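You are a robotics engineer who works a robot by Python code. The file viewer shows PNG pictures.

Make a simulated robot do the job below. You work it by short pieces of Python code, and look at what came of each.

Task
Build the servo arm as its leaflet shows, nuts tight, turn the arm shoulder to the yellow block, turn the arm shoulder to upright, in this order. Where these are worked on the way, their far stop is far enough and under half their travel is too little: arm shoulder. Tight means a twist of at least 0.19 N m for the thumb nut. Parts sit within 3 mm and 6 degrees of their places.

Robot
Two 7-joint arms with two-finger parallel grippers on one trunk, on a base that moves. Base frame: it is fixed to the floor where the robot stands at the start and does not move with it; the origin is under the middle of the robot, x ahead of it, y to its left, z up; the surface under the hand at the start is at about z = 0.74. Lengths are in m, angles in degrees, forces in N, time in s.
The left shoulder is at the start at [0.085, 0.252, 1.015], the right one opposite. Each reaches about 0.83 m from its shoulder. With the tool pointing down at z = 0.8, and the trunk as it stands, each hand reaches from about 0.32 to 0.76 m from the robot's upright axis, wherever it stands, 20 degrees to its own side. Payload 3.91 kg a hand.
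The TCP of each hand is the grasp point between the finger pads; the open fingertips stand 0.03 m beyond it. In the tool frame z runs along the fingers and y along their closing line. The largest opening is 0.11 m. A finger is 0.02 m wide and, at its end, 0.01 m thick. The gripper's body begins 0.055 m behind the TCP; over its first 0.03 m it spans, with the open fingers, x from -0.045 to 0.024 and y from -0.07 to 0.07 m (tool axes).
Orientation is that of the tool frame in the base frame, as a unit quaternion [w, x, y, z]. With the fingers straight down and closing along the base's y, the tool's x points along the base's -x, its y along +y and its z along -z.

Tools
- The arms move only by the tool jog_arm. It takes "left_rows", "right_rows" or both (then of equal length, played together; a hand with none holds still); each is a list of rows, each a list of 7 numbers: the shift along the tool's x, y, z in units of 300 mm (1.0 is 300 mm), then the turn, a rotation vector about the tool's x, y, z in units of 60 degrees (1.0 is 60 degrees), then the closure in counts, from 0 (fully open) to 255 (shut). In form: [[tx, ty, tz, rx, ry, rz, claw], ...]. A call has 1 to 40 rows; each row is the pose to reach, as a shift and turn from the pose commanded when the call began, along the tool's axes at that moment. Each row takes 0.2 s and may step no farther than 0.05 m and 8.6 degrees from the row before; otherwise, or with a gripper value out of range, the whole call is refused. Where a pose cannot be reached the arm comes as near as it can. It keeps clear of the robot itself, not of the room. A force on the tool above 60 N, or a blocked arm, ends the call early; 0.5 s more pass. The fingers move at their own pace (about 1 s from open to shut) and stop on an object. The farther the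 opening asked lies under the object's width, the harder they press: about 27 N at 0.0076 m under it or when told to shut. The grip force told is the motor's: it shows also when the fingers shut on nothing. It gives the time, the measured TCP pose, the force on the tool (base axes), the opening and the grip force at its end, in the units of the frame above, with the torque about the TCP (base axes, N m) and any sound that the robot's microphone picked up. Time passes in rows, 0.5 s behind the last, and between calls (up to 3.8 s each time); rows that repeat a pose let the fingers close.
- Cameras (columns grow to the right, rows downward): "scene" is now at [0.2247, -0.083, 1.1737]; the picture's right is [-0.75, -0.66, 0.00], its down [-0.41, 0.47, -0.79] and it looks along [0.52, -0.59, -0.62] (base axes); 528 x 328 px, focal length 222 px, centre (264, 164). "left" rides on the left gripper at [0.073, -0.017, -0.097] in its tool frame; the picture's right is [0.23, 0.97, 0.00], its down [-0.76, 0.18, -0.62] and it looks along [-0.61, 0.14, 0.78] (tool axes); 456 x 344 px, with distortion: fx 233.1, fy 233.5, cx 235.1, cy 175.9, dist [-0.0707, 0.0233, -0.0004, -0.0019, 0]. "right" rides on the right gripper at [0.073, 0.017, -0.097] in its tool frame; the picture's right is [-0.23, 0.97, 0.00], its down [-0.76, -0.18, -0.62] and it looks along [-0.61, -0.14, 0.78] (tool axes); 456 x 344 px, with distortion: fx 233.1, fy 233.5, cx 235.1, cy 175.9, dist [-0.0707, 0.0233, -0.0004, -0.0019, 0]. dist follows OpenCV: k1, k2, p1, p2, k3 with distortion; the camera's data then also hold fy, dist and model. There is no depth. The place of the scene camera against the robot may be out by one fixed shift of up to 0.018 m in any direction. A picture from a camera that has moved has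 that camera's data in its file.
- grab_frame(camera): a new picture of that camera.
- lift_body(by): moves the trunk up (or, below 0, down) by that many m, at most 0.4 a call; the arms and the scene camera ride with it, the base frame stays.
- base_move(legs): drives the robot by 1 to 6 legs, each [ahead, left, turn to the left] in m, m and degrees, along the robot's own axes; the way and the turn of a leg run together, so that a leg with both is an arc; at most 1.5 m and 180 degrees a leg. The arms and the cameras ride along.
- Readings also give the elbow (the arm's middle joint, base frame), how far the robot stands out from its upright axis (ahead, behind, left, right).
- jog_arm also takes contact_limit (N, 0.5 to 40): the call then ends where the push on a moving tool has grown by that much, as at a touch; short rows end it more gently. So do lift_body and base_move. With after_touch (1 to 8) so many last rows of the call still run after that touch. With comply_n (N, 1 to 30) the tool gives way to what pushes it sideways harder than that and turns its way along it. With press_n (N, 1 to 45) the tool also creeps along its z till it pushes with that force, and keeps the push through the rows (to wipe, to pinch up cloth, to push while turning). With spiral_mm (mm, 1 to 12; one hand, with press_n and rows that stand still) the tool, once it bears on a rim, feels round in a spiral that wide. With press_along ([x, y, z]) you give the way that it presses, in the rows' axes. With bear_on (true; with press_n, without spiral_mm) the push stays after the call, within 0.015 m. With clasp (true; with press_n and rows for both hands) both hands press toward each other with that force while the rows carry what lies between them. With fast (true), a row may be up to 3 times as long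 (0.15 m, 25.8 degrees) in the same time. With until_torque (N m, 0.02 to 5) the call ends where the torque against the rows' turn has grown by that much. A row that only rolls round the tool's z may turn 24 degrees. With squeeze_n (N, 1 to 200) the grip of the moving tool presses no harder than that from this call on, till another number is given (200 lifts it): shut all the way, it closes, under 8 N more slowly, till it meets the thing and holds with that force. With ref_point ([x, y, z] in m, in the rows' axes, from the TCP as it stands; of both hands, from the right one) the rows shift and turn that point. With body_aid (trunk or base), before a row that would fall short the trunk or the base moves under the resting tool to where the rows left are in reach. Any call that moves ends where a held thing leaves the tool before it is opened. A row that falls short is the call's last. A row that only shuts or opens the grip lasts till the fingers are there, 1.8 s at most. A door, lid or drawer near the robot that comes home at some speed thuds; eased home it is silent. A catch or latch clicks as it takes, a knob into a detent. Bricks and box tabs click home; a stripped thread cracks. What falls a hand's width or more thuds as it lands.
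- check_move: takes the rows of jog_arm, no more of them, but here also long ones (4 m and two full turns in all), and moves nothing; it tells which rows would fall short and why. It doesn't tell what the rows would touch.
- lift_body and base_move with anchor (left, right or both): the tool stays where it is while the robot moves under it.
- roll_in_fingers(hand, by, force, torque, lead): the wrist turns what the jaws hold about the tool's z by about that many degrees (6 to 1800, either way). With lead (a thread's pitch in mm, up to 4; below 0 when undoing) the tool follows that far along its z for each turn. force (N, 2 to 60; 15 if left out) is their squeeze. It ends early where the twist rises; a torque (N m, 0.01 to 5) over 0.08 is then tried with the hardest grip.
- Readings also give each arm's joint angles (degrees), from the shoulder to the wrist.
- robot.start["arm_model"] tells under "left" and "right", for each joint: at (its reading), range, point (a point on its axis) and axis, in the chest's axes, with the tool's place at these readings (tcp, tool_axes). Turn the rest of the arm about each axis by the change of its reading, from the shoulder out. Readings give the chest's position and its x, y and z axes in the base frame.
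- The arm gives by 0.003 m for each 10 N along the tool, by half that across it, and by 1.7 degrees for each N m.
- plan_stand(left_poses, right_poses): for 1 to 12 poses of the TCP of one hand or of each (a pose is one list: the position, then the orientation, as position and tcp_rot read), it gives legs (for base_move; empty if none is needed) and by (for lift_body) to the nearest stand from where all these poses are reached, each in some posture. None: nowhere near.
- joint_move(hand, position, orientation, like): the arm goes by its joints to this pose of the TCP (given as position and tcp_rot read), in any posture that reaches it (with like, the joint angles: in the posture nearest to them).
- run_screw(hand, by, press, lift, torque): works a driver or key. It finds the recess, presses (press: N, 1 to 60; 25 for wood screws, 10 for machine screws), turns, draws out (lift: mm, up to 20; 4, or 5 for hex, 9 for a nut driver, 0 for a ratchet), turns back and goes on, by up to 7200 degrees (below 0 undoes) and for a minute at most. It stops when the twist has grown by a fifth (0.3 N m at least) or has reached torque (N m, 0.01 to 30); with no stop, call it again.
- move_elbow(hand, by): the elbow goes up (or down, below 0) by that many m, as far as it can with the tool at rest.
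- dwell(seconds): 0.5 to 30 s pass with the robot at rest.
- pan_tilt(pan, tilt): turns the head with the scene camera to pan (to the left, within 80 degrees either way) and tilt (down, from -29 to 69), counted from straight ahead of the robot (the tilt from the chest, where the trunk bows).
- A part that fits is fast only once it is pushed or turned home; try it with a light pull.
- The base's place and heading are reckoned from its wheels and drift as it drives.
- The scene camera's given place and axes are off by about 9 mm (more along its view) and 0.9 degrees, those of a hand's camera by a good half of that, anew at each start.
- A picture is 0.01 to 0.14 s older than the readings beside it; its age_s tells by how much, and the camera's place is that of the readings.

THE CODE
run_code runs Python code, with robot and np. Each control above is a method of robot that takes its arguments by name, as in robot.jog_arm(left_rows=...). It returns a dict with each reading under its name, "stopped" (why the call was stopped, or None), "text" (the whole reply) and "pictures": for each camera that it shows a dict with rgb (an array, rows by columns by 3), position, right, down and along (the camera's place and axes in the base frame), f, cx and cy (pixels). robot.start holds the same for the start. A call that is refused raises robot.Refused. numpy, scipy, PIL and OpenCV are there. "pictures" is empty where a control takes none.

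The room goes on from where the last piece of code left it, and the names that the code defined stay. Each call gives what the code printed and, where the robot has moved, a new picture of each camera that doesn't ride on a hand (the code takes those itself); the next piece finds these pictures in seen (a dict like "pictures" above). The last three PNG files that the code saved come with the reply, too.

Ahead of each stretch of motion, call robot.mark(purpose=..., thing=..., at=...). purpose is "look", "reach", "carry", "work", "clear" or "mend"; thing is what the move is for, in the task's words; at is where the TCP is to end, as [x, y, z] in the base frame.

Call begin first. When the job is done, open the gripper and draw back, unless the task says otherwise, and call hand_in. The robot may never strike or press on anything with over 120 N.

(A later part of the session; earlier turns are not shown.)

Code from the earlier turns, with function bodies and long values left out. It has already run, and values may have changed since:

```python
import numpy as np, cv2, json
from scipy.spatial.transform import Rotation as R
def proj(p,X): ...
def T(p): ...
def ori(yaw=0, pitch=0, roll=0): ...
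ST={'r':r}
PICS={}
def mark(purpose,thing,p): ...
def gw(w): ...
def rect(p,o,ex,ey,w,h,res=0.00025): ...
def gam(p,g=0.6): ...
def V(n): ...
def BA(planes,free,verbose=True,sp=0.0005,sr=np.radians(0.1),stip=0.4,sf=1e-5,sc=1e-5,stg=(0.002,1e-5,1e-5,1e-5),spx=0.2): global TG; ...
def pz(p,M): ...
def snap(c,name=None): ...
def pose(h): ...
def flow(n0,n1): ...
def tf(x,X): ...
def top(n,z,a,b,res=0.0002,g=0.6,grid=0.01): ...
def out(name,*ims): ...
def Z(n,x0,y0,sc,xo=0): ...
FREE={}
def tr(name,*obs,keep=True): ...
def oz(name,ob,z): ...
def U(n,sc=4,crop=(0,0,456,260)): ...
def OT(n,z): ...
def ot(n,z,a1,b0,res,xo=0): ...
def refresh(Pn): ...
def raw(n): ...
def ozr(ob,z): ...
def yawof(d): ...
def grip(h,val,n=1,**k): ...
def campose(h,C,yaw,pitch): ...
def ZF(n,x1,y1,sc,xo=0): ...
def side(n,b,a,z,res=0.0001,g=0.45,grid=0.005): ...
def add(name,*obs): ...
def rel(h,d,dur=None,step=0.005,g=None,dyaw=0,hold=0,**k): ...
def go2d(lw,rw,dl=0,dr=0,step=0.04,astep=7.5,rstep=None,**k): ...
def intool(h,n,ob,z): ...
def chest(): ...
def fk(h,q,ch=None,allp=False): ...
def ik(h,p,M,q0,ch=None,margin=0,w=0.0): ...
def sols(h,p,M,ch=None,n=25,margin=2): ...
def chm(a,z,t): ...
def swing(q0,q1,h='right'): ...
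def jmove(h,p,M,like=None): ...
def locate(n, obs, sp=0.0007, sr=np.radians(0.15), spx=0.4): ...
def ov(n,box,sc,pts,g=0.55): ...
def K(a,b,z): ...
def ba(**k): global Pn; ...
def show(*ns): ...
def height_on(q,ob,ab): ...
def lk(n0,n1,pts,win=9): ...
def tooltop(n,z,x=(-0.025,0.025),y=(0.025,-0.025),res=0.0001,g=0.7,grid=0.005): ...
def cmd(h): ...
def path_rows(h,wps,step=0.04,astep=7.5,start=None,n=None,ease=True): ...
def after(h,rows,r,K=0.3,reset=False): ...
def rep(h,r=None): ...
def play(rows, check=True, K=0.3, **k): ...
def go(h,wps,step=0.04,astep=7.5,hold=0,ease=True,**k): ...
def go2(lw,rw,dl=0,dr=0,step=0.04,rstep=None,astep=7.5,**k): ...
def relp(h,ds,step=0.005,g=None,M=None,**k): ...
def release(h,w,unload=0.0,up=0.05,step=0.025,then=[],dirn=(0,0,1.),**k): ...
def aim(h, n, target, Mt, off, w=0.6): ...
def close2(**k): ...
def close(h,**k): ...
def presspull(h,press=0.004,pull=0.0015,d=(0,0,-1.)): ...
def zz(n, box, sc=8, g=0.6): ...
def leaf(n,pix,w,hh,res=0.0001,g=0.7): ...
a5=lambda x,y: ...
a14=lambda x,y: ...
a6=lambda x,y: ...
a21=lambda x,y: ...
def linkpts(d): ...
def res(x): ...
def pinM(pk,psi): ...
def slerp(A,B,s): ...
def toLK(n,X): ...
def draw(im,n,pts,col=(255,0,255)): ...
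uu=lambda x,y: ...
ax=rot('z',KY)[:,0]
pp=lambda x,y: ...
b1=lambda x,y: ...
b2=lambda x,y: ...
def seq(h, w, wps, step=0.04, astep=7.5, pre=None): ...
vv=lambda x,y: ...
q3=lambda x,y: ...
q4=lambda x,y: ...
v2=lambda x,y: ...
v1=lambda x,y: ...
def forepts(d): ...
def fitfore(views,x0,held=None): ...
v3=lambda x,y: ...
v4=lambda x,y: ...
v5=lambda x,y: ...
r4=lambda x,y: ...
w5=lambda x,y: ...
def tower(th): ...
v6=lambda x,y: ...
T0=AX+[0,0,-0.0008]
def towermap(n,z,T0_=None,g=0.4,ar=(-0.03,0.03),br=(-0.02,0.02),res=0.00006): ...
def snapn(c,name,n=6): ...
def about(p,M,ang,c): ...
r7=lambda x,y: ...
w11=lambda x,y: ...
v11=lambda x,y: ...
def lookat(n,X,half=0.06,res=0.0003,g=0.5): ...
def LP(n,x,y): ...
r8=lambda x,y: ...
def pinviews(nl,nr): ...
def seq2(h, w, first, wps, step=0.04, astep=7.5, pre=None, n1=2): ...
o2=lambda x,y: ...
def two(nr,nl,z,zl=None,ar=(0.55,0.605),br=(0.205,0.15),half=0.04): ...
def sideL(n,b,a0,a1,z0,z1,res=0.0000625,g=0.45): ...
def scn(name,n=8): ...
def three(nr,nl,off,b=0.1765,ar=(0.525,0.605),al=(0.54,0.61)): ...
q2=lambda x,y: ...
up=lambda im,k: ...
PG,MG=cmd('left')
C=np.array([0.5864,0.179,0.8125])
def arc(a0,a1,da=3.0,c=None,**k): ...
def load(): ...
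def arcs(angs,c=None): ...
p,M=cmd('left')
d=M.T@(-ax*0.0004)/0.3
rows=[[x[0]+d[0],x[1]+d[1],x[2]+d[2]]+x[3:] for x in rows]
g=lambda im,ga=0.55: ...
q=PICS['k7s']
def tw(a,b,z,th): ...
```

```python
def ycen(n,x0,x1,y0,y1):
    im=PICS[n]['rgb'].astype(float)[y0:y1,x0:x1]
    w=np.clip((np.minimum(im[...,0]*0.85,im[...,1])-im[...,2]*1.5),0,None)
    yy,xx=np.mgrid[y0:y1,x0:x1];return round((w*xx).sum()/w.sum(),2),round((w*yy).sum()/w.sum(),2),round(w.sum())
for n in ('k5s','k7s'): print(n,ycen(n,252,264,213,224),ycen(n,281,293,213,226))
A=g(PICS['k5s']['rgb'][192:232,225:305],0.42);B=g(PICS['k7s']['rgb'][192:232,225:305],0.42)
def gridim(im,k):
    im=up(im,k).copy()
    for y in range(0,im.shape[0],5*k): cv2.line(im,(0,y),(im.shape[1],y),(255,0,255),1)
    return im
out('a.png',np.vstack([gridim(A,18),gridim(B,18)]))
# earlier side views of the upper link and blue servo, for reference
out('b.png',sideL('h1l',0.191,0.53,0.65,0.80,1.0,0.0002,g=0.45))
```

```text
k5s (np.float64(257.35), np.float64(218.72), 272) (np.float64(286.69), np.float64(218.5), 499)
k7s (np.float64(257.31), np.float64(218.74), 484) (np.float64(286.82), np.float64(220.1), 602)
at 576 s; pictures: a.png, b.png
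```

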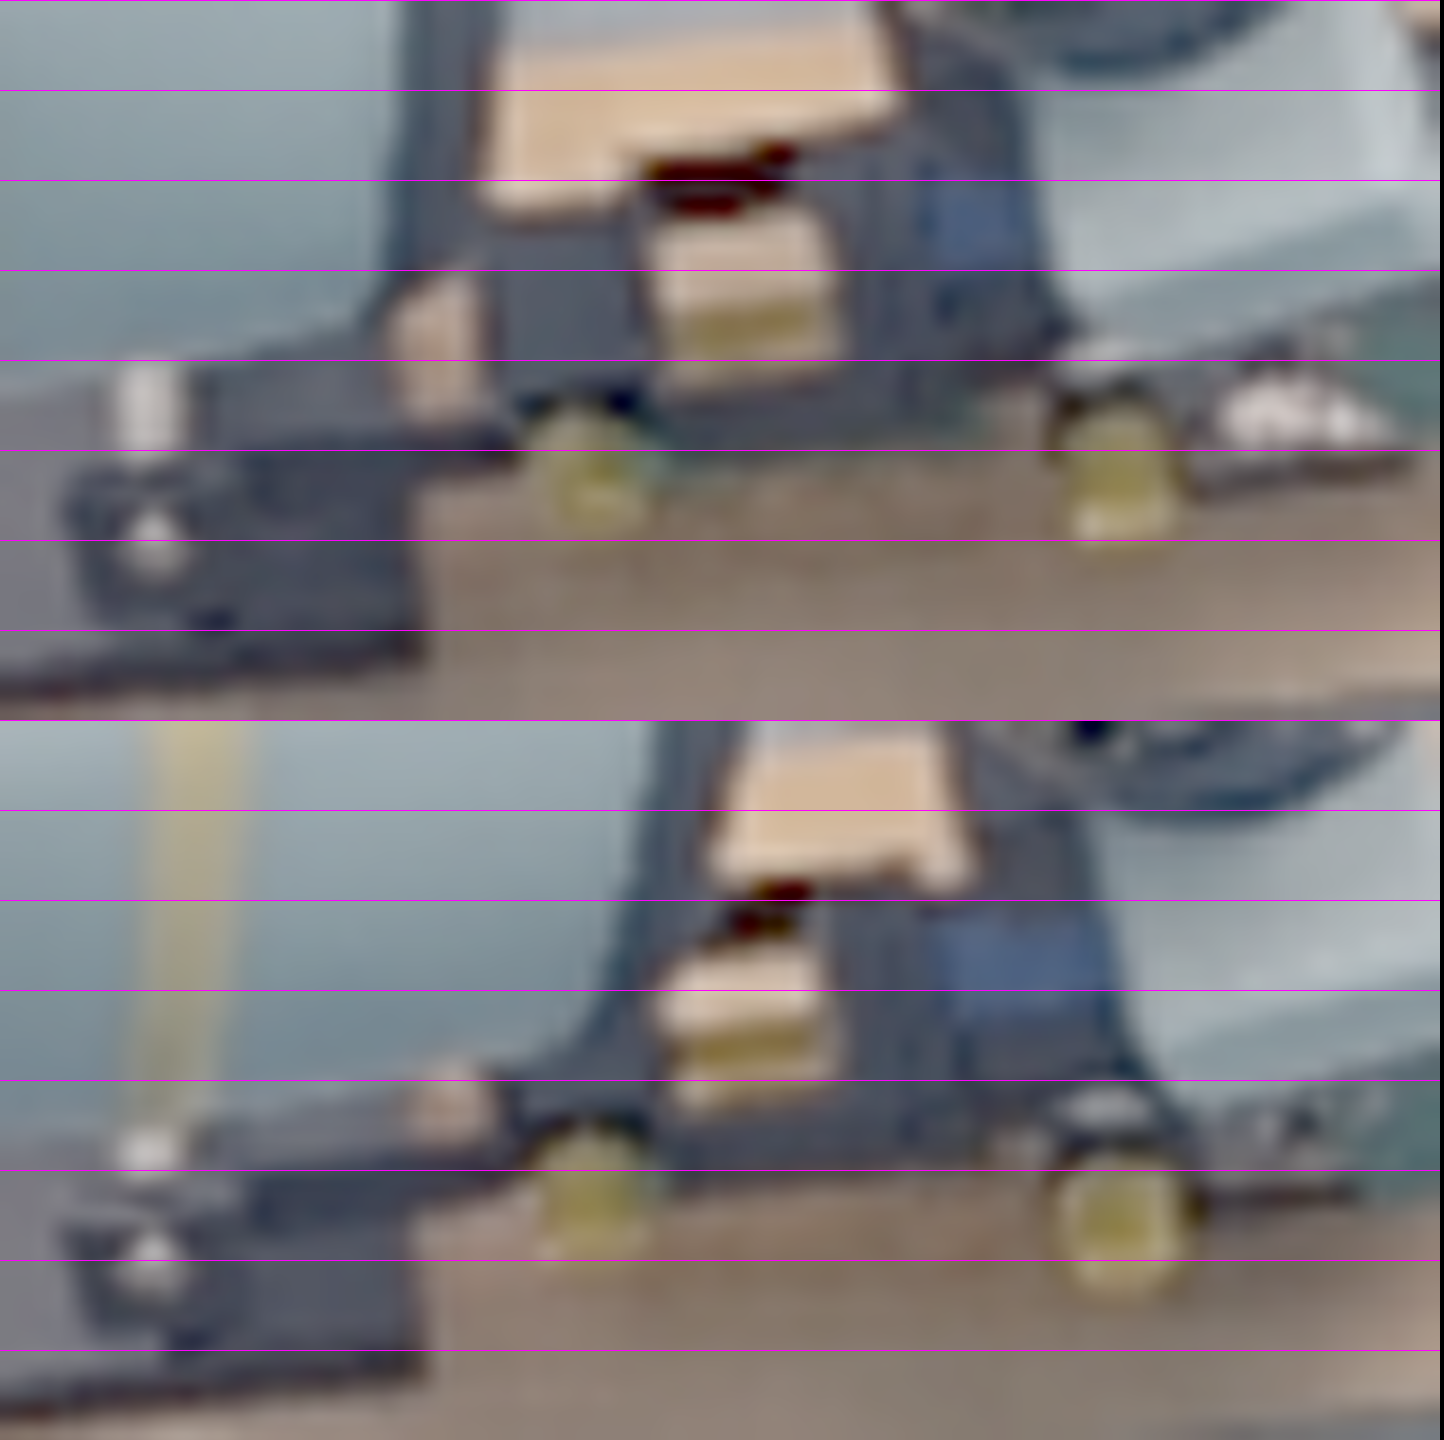

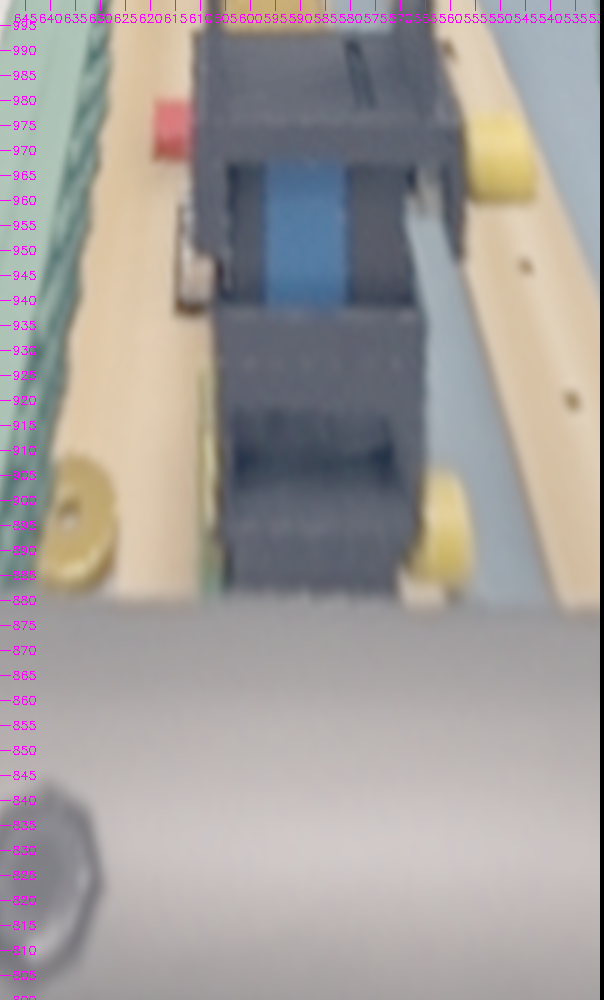

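```python
HEc=np.array([0.073,0.017,-0.097]);tgt=np.array([0.56,0.085,0.82])
print('left elbow',T(np.array(ST['r']['left_elbow'])))
for P,yaw,pit in [((0.46,0.02,0.885),25,42),((0.46,0.0,0.875),35,45),((0.47,-0.02,0.86),45,48),((0.46,0.04,0.87),15,42),((0.46,0.02,0.85),25,48),((0.46,0.06,0.86),5,40)]:
    P=np.array(P);M=ori(yaw,pit);c=P+M@HEc;d=M.T@(tgt-c)
    wps=[(np.array([0.46,-0.14,0.89]),ori((58+yaw)/2,(25+pit)/2)),(P,M,gw(0.07))]
    rows,_=path_rows('right',wps,0.04,7.5)
    print(P,yaw,pit,'cam',c.round(3),'dist %.3f ang %.0f side %.0f'%(np.linalg.norm(d),np.degrees(np.arctan2(-d[0],d[2])),np.degrees(np.arctan2(d[1],d[2]))),'tips',(P+M@[0,0.035,0.03]).round(3),(P+M@[0,-0.035,0.03]).round(3),robot.check_move(right_rows=rows)['text'][:140])
```

```text
left elbow [0.4624 0.3175 1.0834]
[0.46  0.02  0.885] 25 42 cam [ 0.345 -0.015  0.908] dist 0.253 ang 28 side -0 tips [0.463 0.06  0.863] [ 0.493 -0.003  0.863] every row is in reach
[0.46  0.    0.875] 35 45 cam [ 0.352 -0.055  0.892] dist 0.261 ang 29 side -1 tips [0.457 0.041 0.854] [ 0.497 -0.017  0.854] every row is in reach
[ 0.47 -0.02  0.86] 45 48 cam [ 0.372 -0.093  0.871] dist 0.264 ang 31 side -2 tips [0.461 0.021 0.84 ] [ 0.511 -0.029  0.84 ] every row is in reach
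[0.46 0.04 0.87] 15 42 cam [0.341 0.026 0.893] dist 0.239 ang 30 side 0 tips [0.47  0.079 0.848] [0.488 0.011 0.848] every row is in reach
[0.46 0.02 0.85] 25 48 cam [ 0.343 -0.016  0.861] dist 0.242 ang 32 side -0 tips [0.465 0.061 0.83 ] [ 0.495 -0.002  0.83 ] every row is in reach
[0.46 0.06 0.86] 5 40 cam [0.341 0.067 0.887] dist 0.230 ang 33 side -0 tips [0.476 0.097 0.837] [0.482 0.027 0.837] every row is in reach
at 576 s; pictures: scene
```

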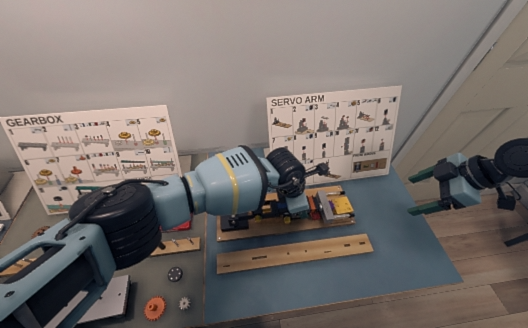

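```python
P=np.array([0.46,0.04,0.853]);M=ori(14,47)
mark('mend','servo arm',P)
r=go('right',[(np.array([0.45,-0.14,0.885]),ori(36,36),gw(0.11)),(P,M,gw(0.11))],step=0.035)
snapn('right','m1',8)
def front(n,a,b0,b1,z0,z1,res=0.000125,ga=0.5):
    im=rect(gam(V(n),ga),np.array([a,b0,z1]),np.array([0,-1.,0]),np.array([0,0,-1.]),b0-b1,z1-z0,res).copy()
    for zz_ in np.arange(np.ceil(z0/0.005)*0.005,z1,0.005):
        y=int(round((z1-zz_)/res));cv2.line(im,(0,y),(10,y),(255,0,255),1);cv2.putText(im,'%d'%round(zz_*1e3),(12,y+4),0,0.4,(255,0,255),1)
    for bb in np.arange(np.ceil(b1/0.01)*0.01,b0,0.01):
        x=int(round((b0-bb)/res));cv2.line(im,(x,0),(x,10),(255,0,255),1);cv2.putText(im,'%d'%round(bb*1e3),(x-12,22),0,0.4,(255,0,255),1)
    return im
out('a.png',up(g(PICS['m1']['rgb'][::-1,::-1],0.7),3))
out('b.png',front('m1',0.563,0.20,-0.03,0.775,0.865))
```

```text
right t 578.9 p [0.4593 0.0398 0.8532] z=[ 0.71   0.183 -0.68 ] y=[-0.245  0.97   0.005] F [-0.4  1.4  0.7] M [-0.01 -0.03  0.01] w 0.1076 gf 0.1 q [ 46  43 -96 133 -17 -81  85]
   right track err mm [-0.7 -0.2  0.2] deg [ 0.32 -0.06  0.16]
at 579 s; pictures: scene, a.png, b.png
```

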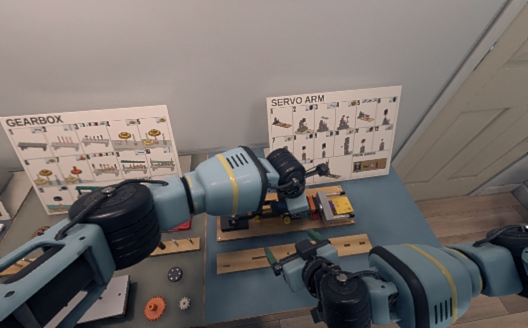

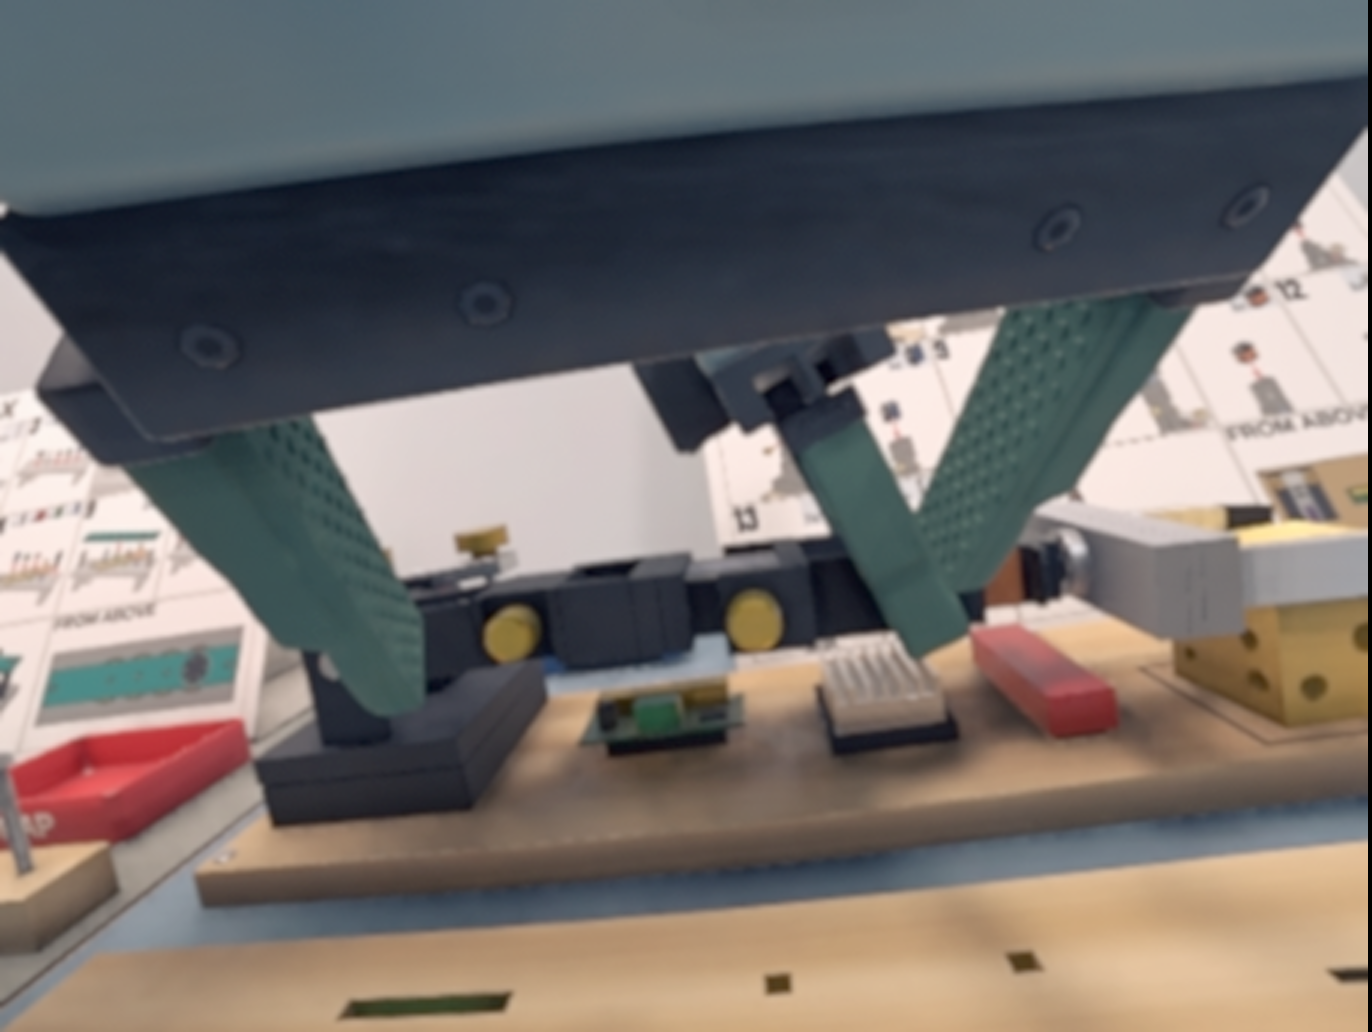

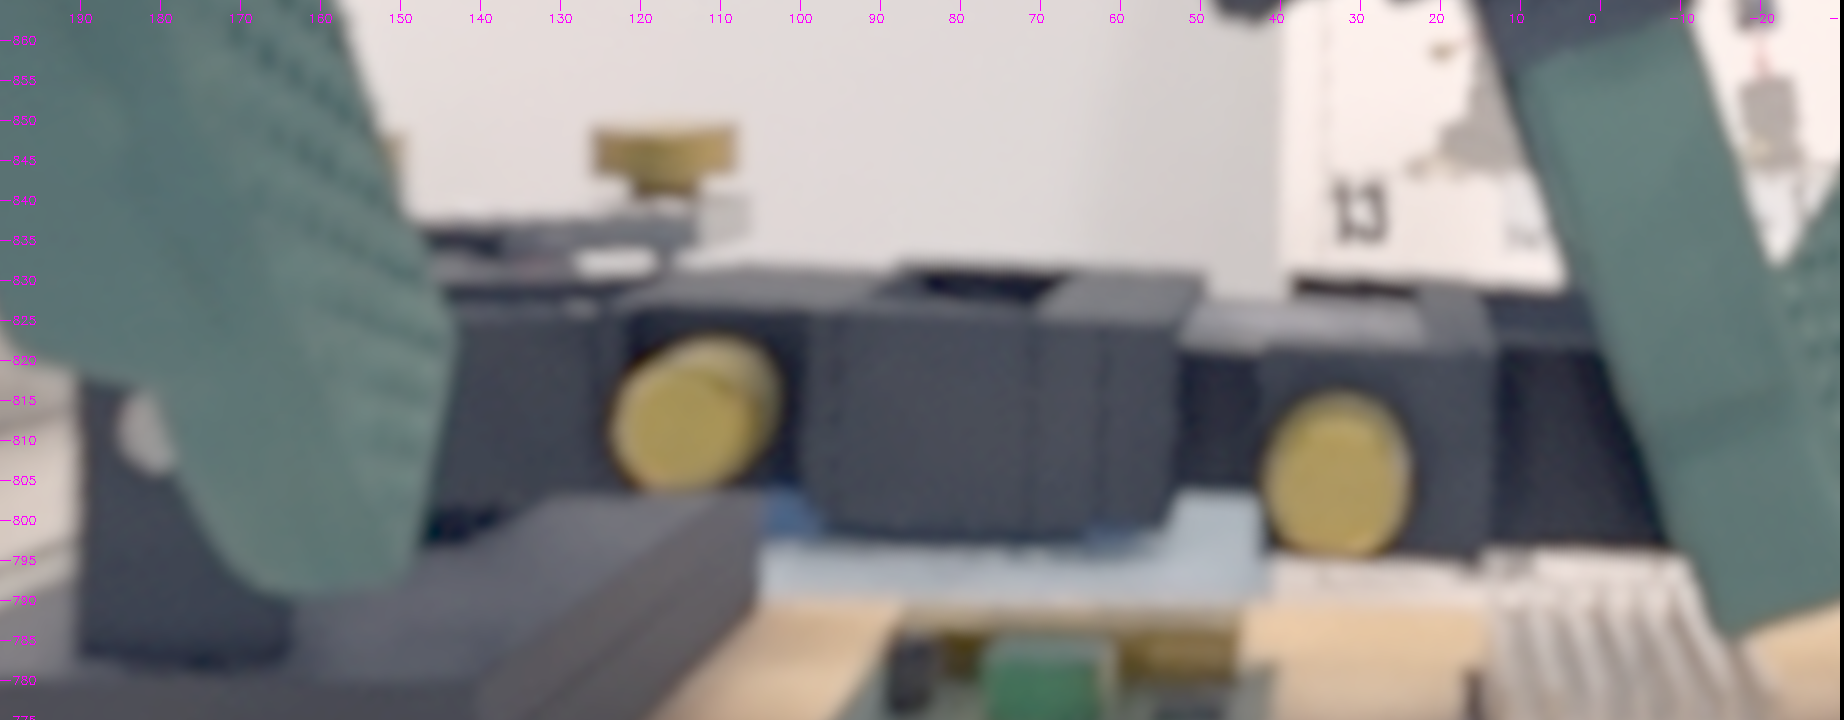

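```python
out('a.png',front('m1',0.567,0.195,0.085,0.785,0.85,res=0.0000625,ga=0.4))
im=PICS['m1']['rgb'][::-1,::-1][175:250,95:205].astype(float)
im=np.clip((im-5)/75,0,1)**0.7*255
out('b.png',up(im.astype(np.uint8),16))
print(V('m1')['position'])
```

```text
[0.3411 0.0321 0.8653]
at 579 s; pictures: a.png, b.png
```

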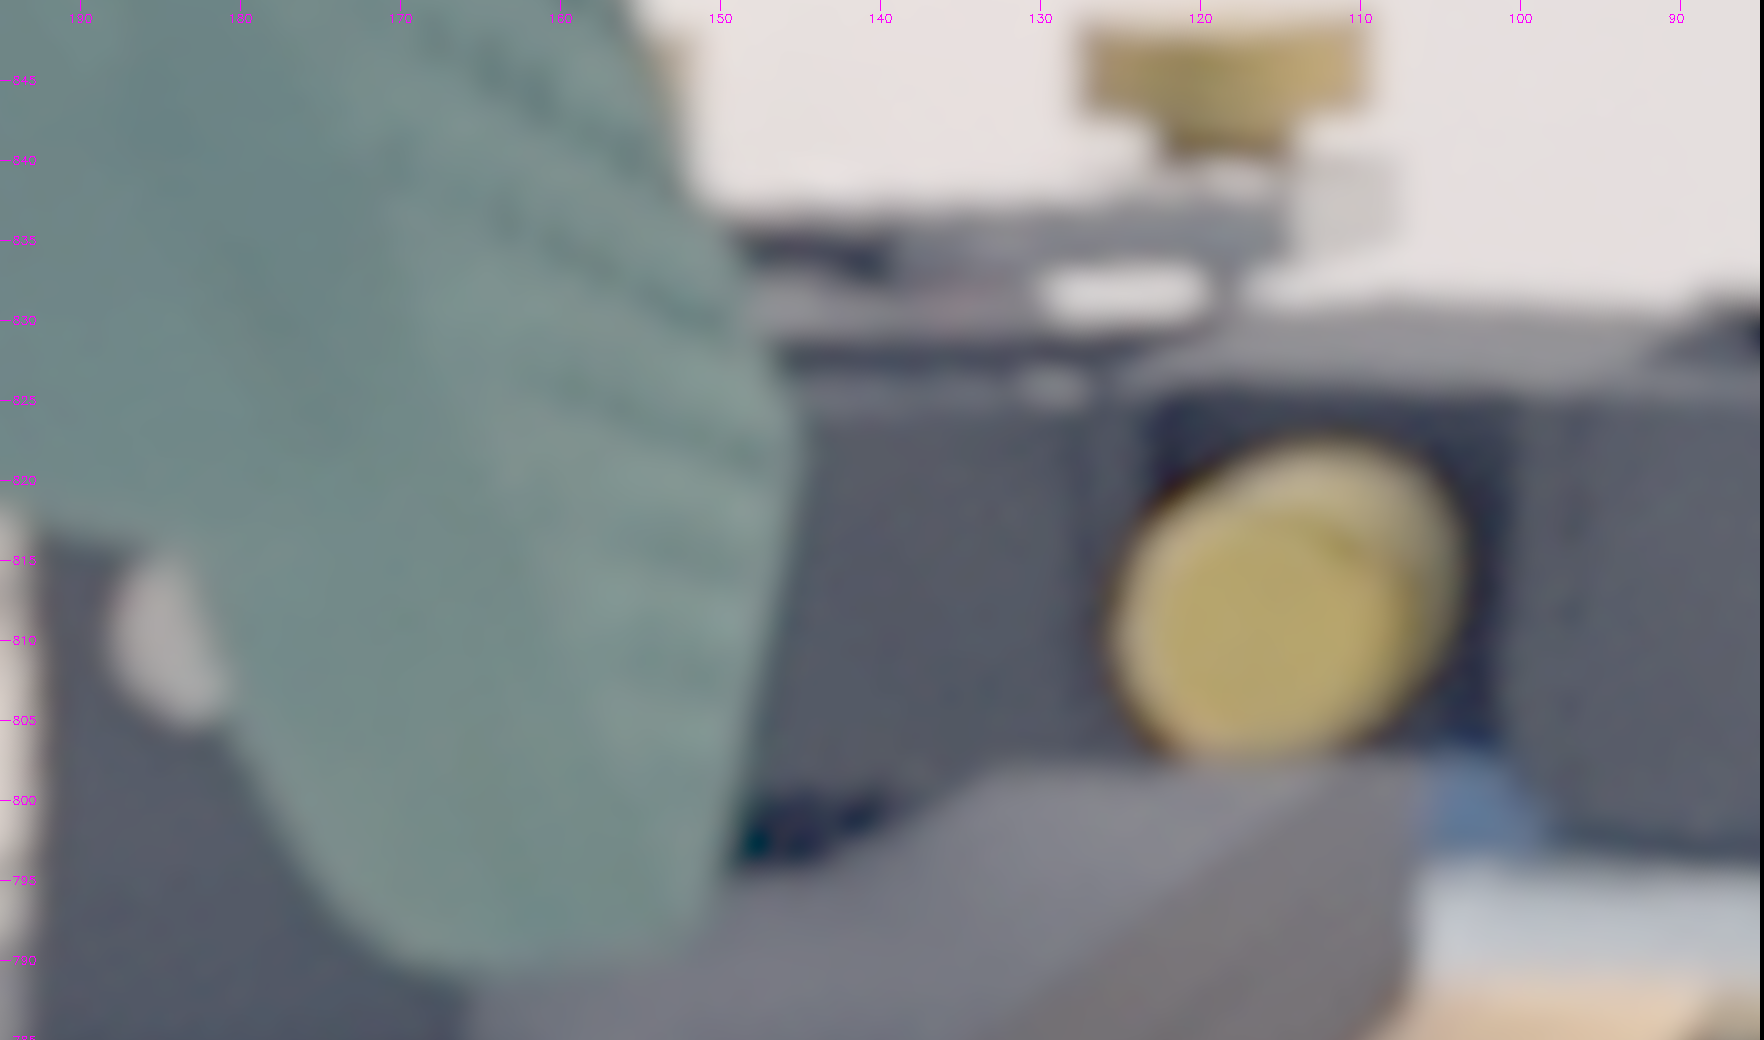

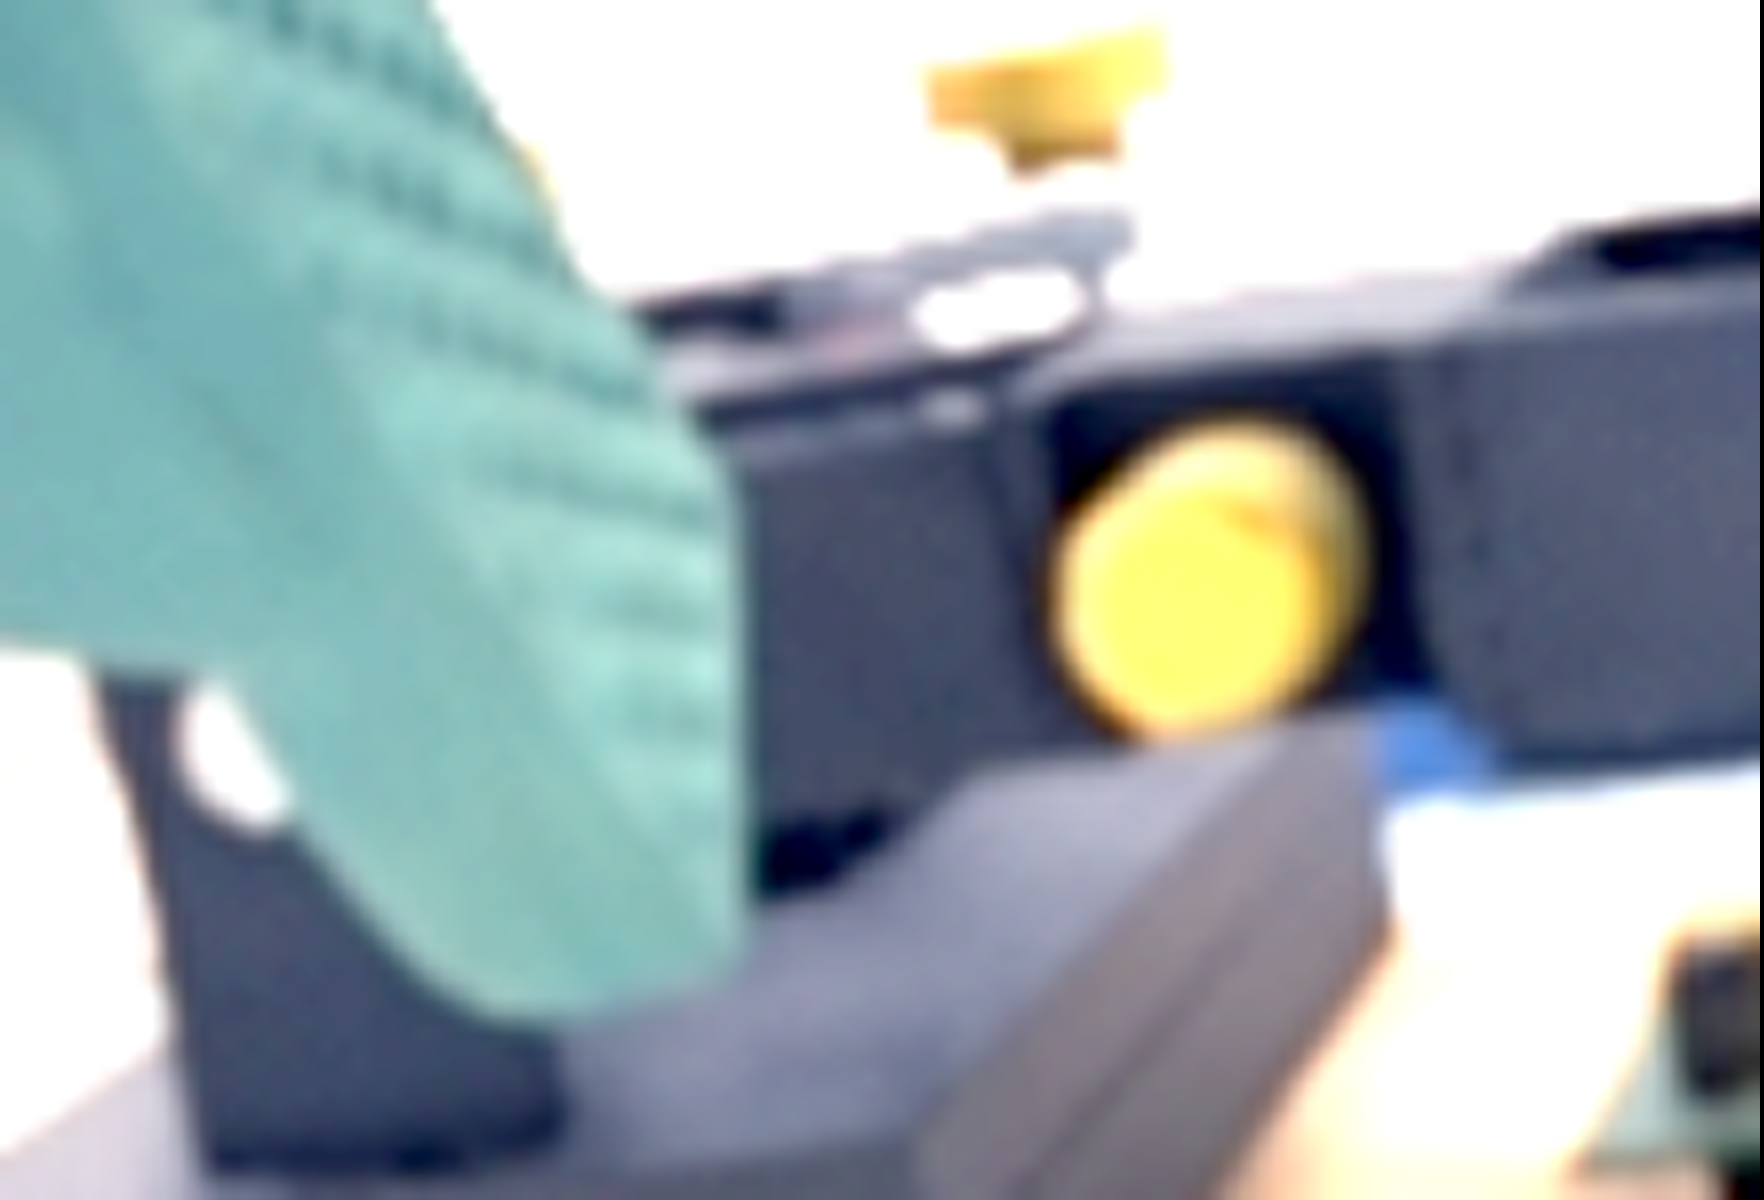

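```python
r=play({'right':[[0,0,0,0,0,0,gw(0.012)]]},check=False,K=0.0)
snapn('right','m2',12)
out('a.png',front('m2',0.567,0.205,0.095,0.775,0.85,res=0.0000625,ga=0.4))
im=PICS['m2']['rgb'][::-1,::-1][175:260,85:205].astype(float)
im=np.clip((im-5)/75,0,1)**0.7*255
out('b.png',up(im.astype(np.uint8),15))
```

```text
right t 580.1 p [0.4596 0.0402 0.8524] z=[ 0.709  0.185 -0.68 ] y=[-0.247  0.969  0.006] F [-0.1  0.2 -0.3] M [ 0.04 -0.02  0.  ] w 0.0124 gf 0.0 q [ 46  43 -96 132 -17 -81  85]
   right track err mm [-0.2  0.2 -0.6] deg [ 0.26 -0.02  0.24]
at 580 s; pictures: scene, a.png, b.png
```

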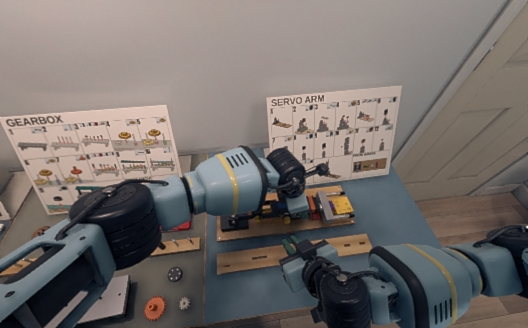

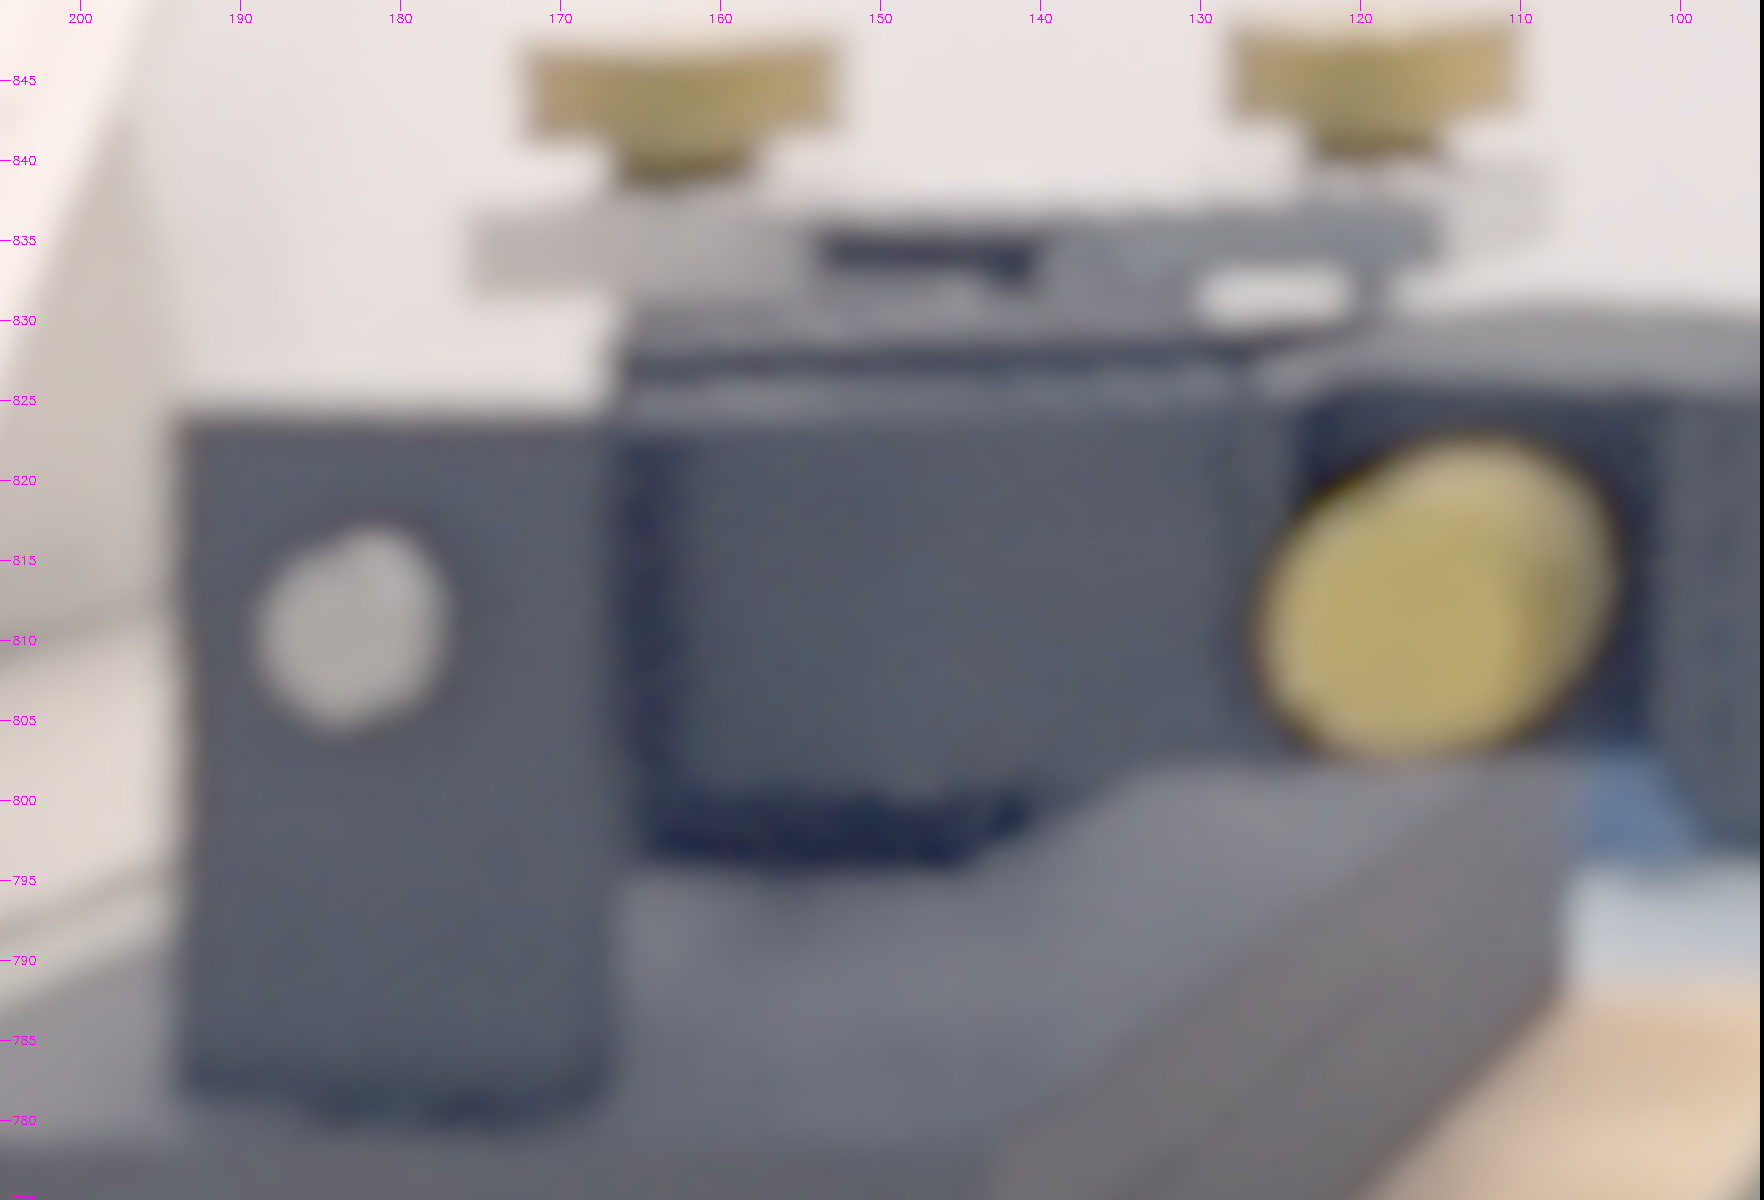

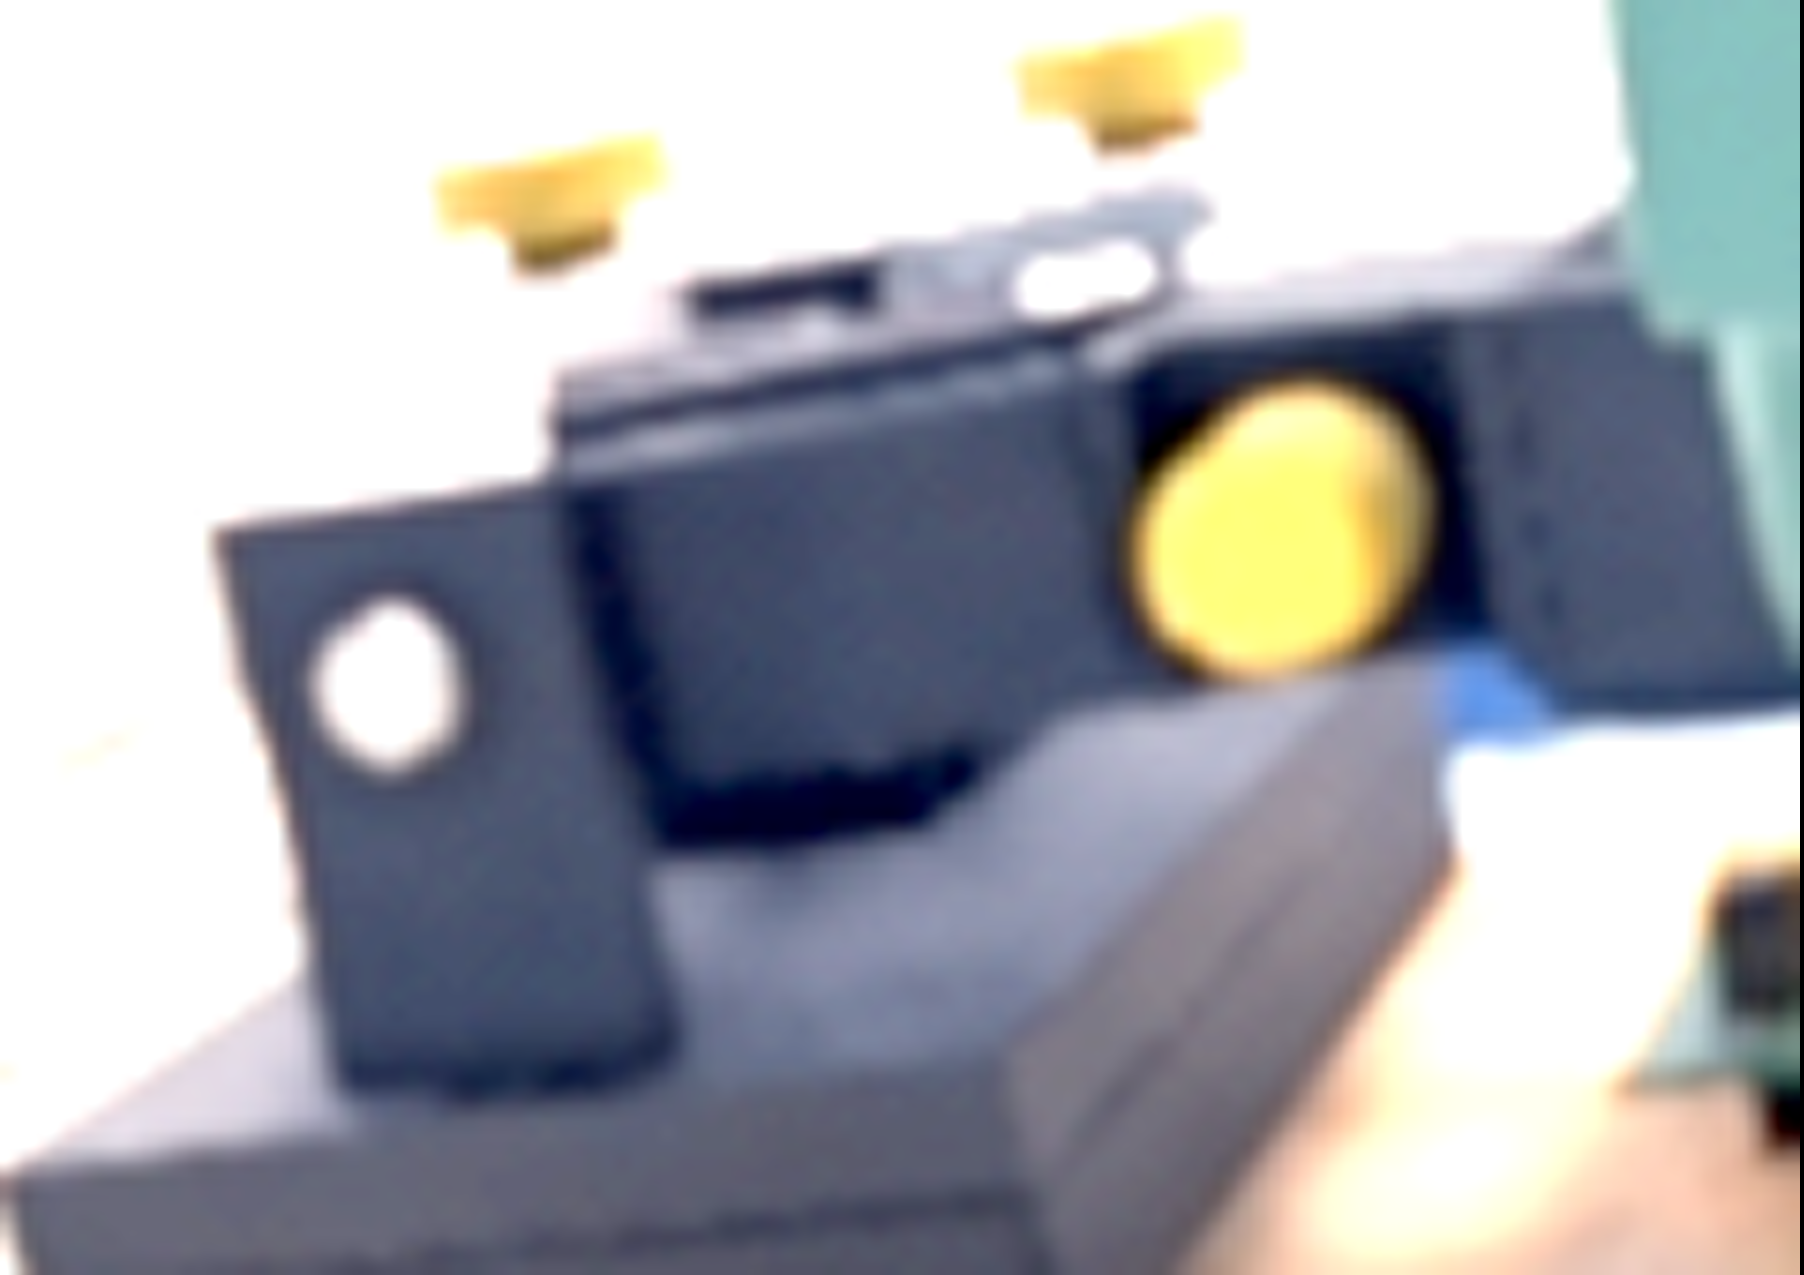

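```python
def arcr(angs,rad,c=None,extra=None):
    # rows: turn about the axle by angs, with a radial shift rad (m, + outward)
    c=C if c is None else c
    p,M=cmd('left');rows=[];th0=np.degrees(R.from_matrix(M@MG.T).as_rotvec()@ax)
    for a,d in zip(angs,rad):
        q,Q=about(p,M,a,c);q=q+tower(th0+a)[:,2]*d
        rows.append([float(x) for x in np.r_[M.T@(q-p)/0.3,np.degrees(R.from_matrix(M.T@Q).as_rotvec())/60]]+[255])
    return rows
mark('mend','upper link',about(PG,MG,87.5,C)[0])
angs=[-0.7,-1.4,-2.1,-2.8,-3.4,-3.8,-3.8,-3.8,-3.8];rad=[0,0,0,-0.0003,-0.0006,-0.001,-0.0014,-0.0014,-0.0014]
r=play({'left':arcr(angs,rad)},K=0.0)
TH=load()
snapn('right','m3',10)
out('a.png',np.vstack([front('m2',0.567,0.205,0.085,0.79,0.84,res=0.00007,ga=0.4),front('m3',0.567,0.205,0.085,0.79,0.84,res=0.00007,ga=0.4)]))
```

```text
left t 582.8 p [ 0.5829 -0.0111  0.8334] z=[-0.005 -0.379 -0.926] y=[-1.     0.02  -0.003] F [-0.2 -4.1  0.2] M [-0.11 -0.05  0.03] w 0.0466 gf 8.3 q [  72   -7  -91   63 -110   58  -22]
   left track err mm [ 0.9 -0.3  0.1] deg [ 0.45 -0.01 -0.12]
theta 87.8 F axle,left,radial [-0.1  0.1  4.1] M [-0.11  0.03  0.05] about axle -0.07
at 583 s; pictures: scene, a.png
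```

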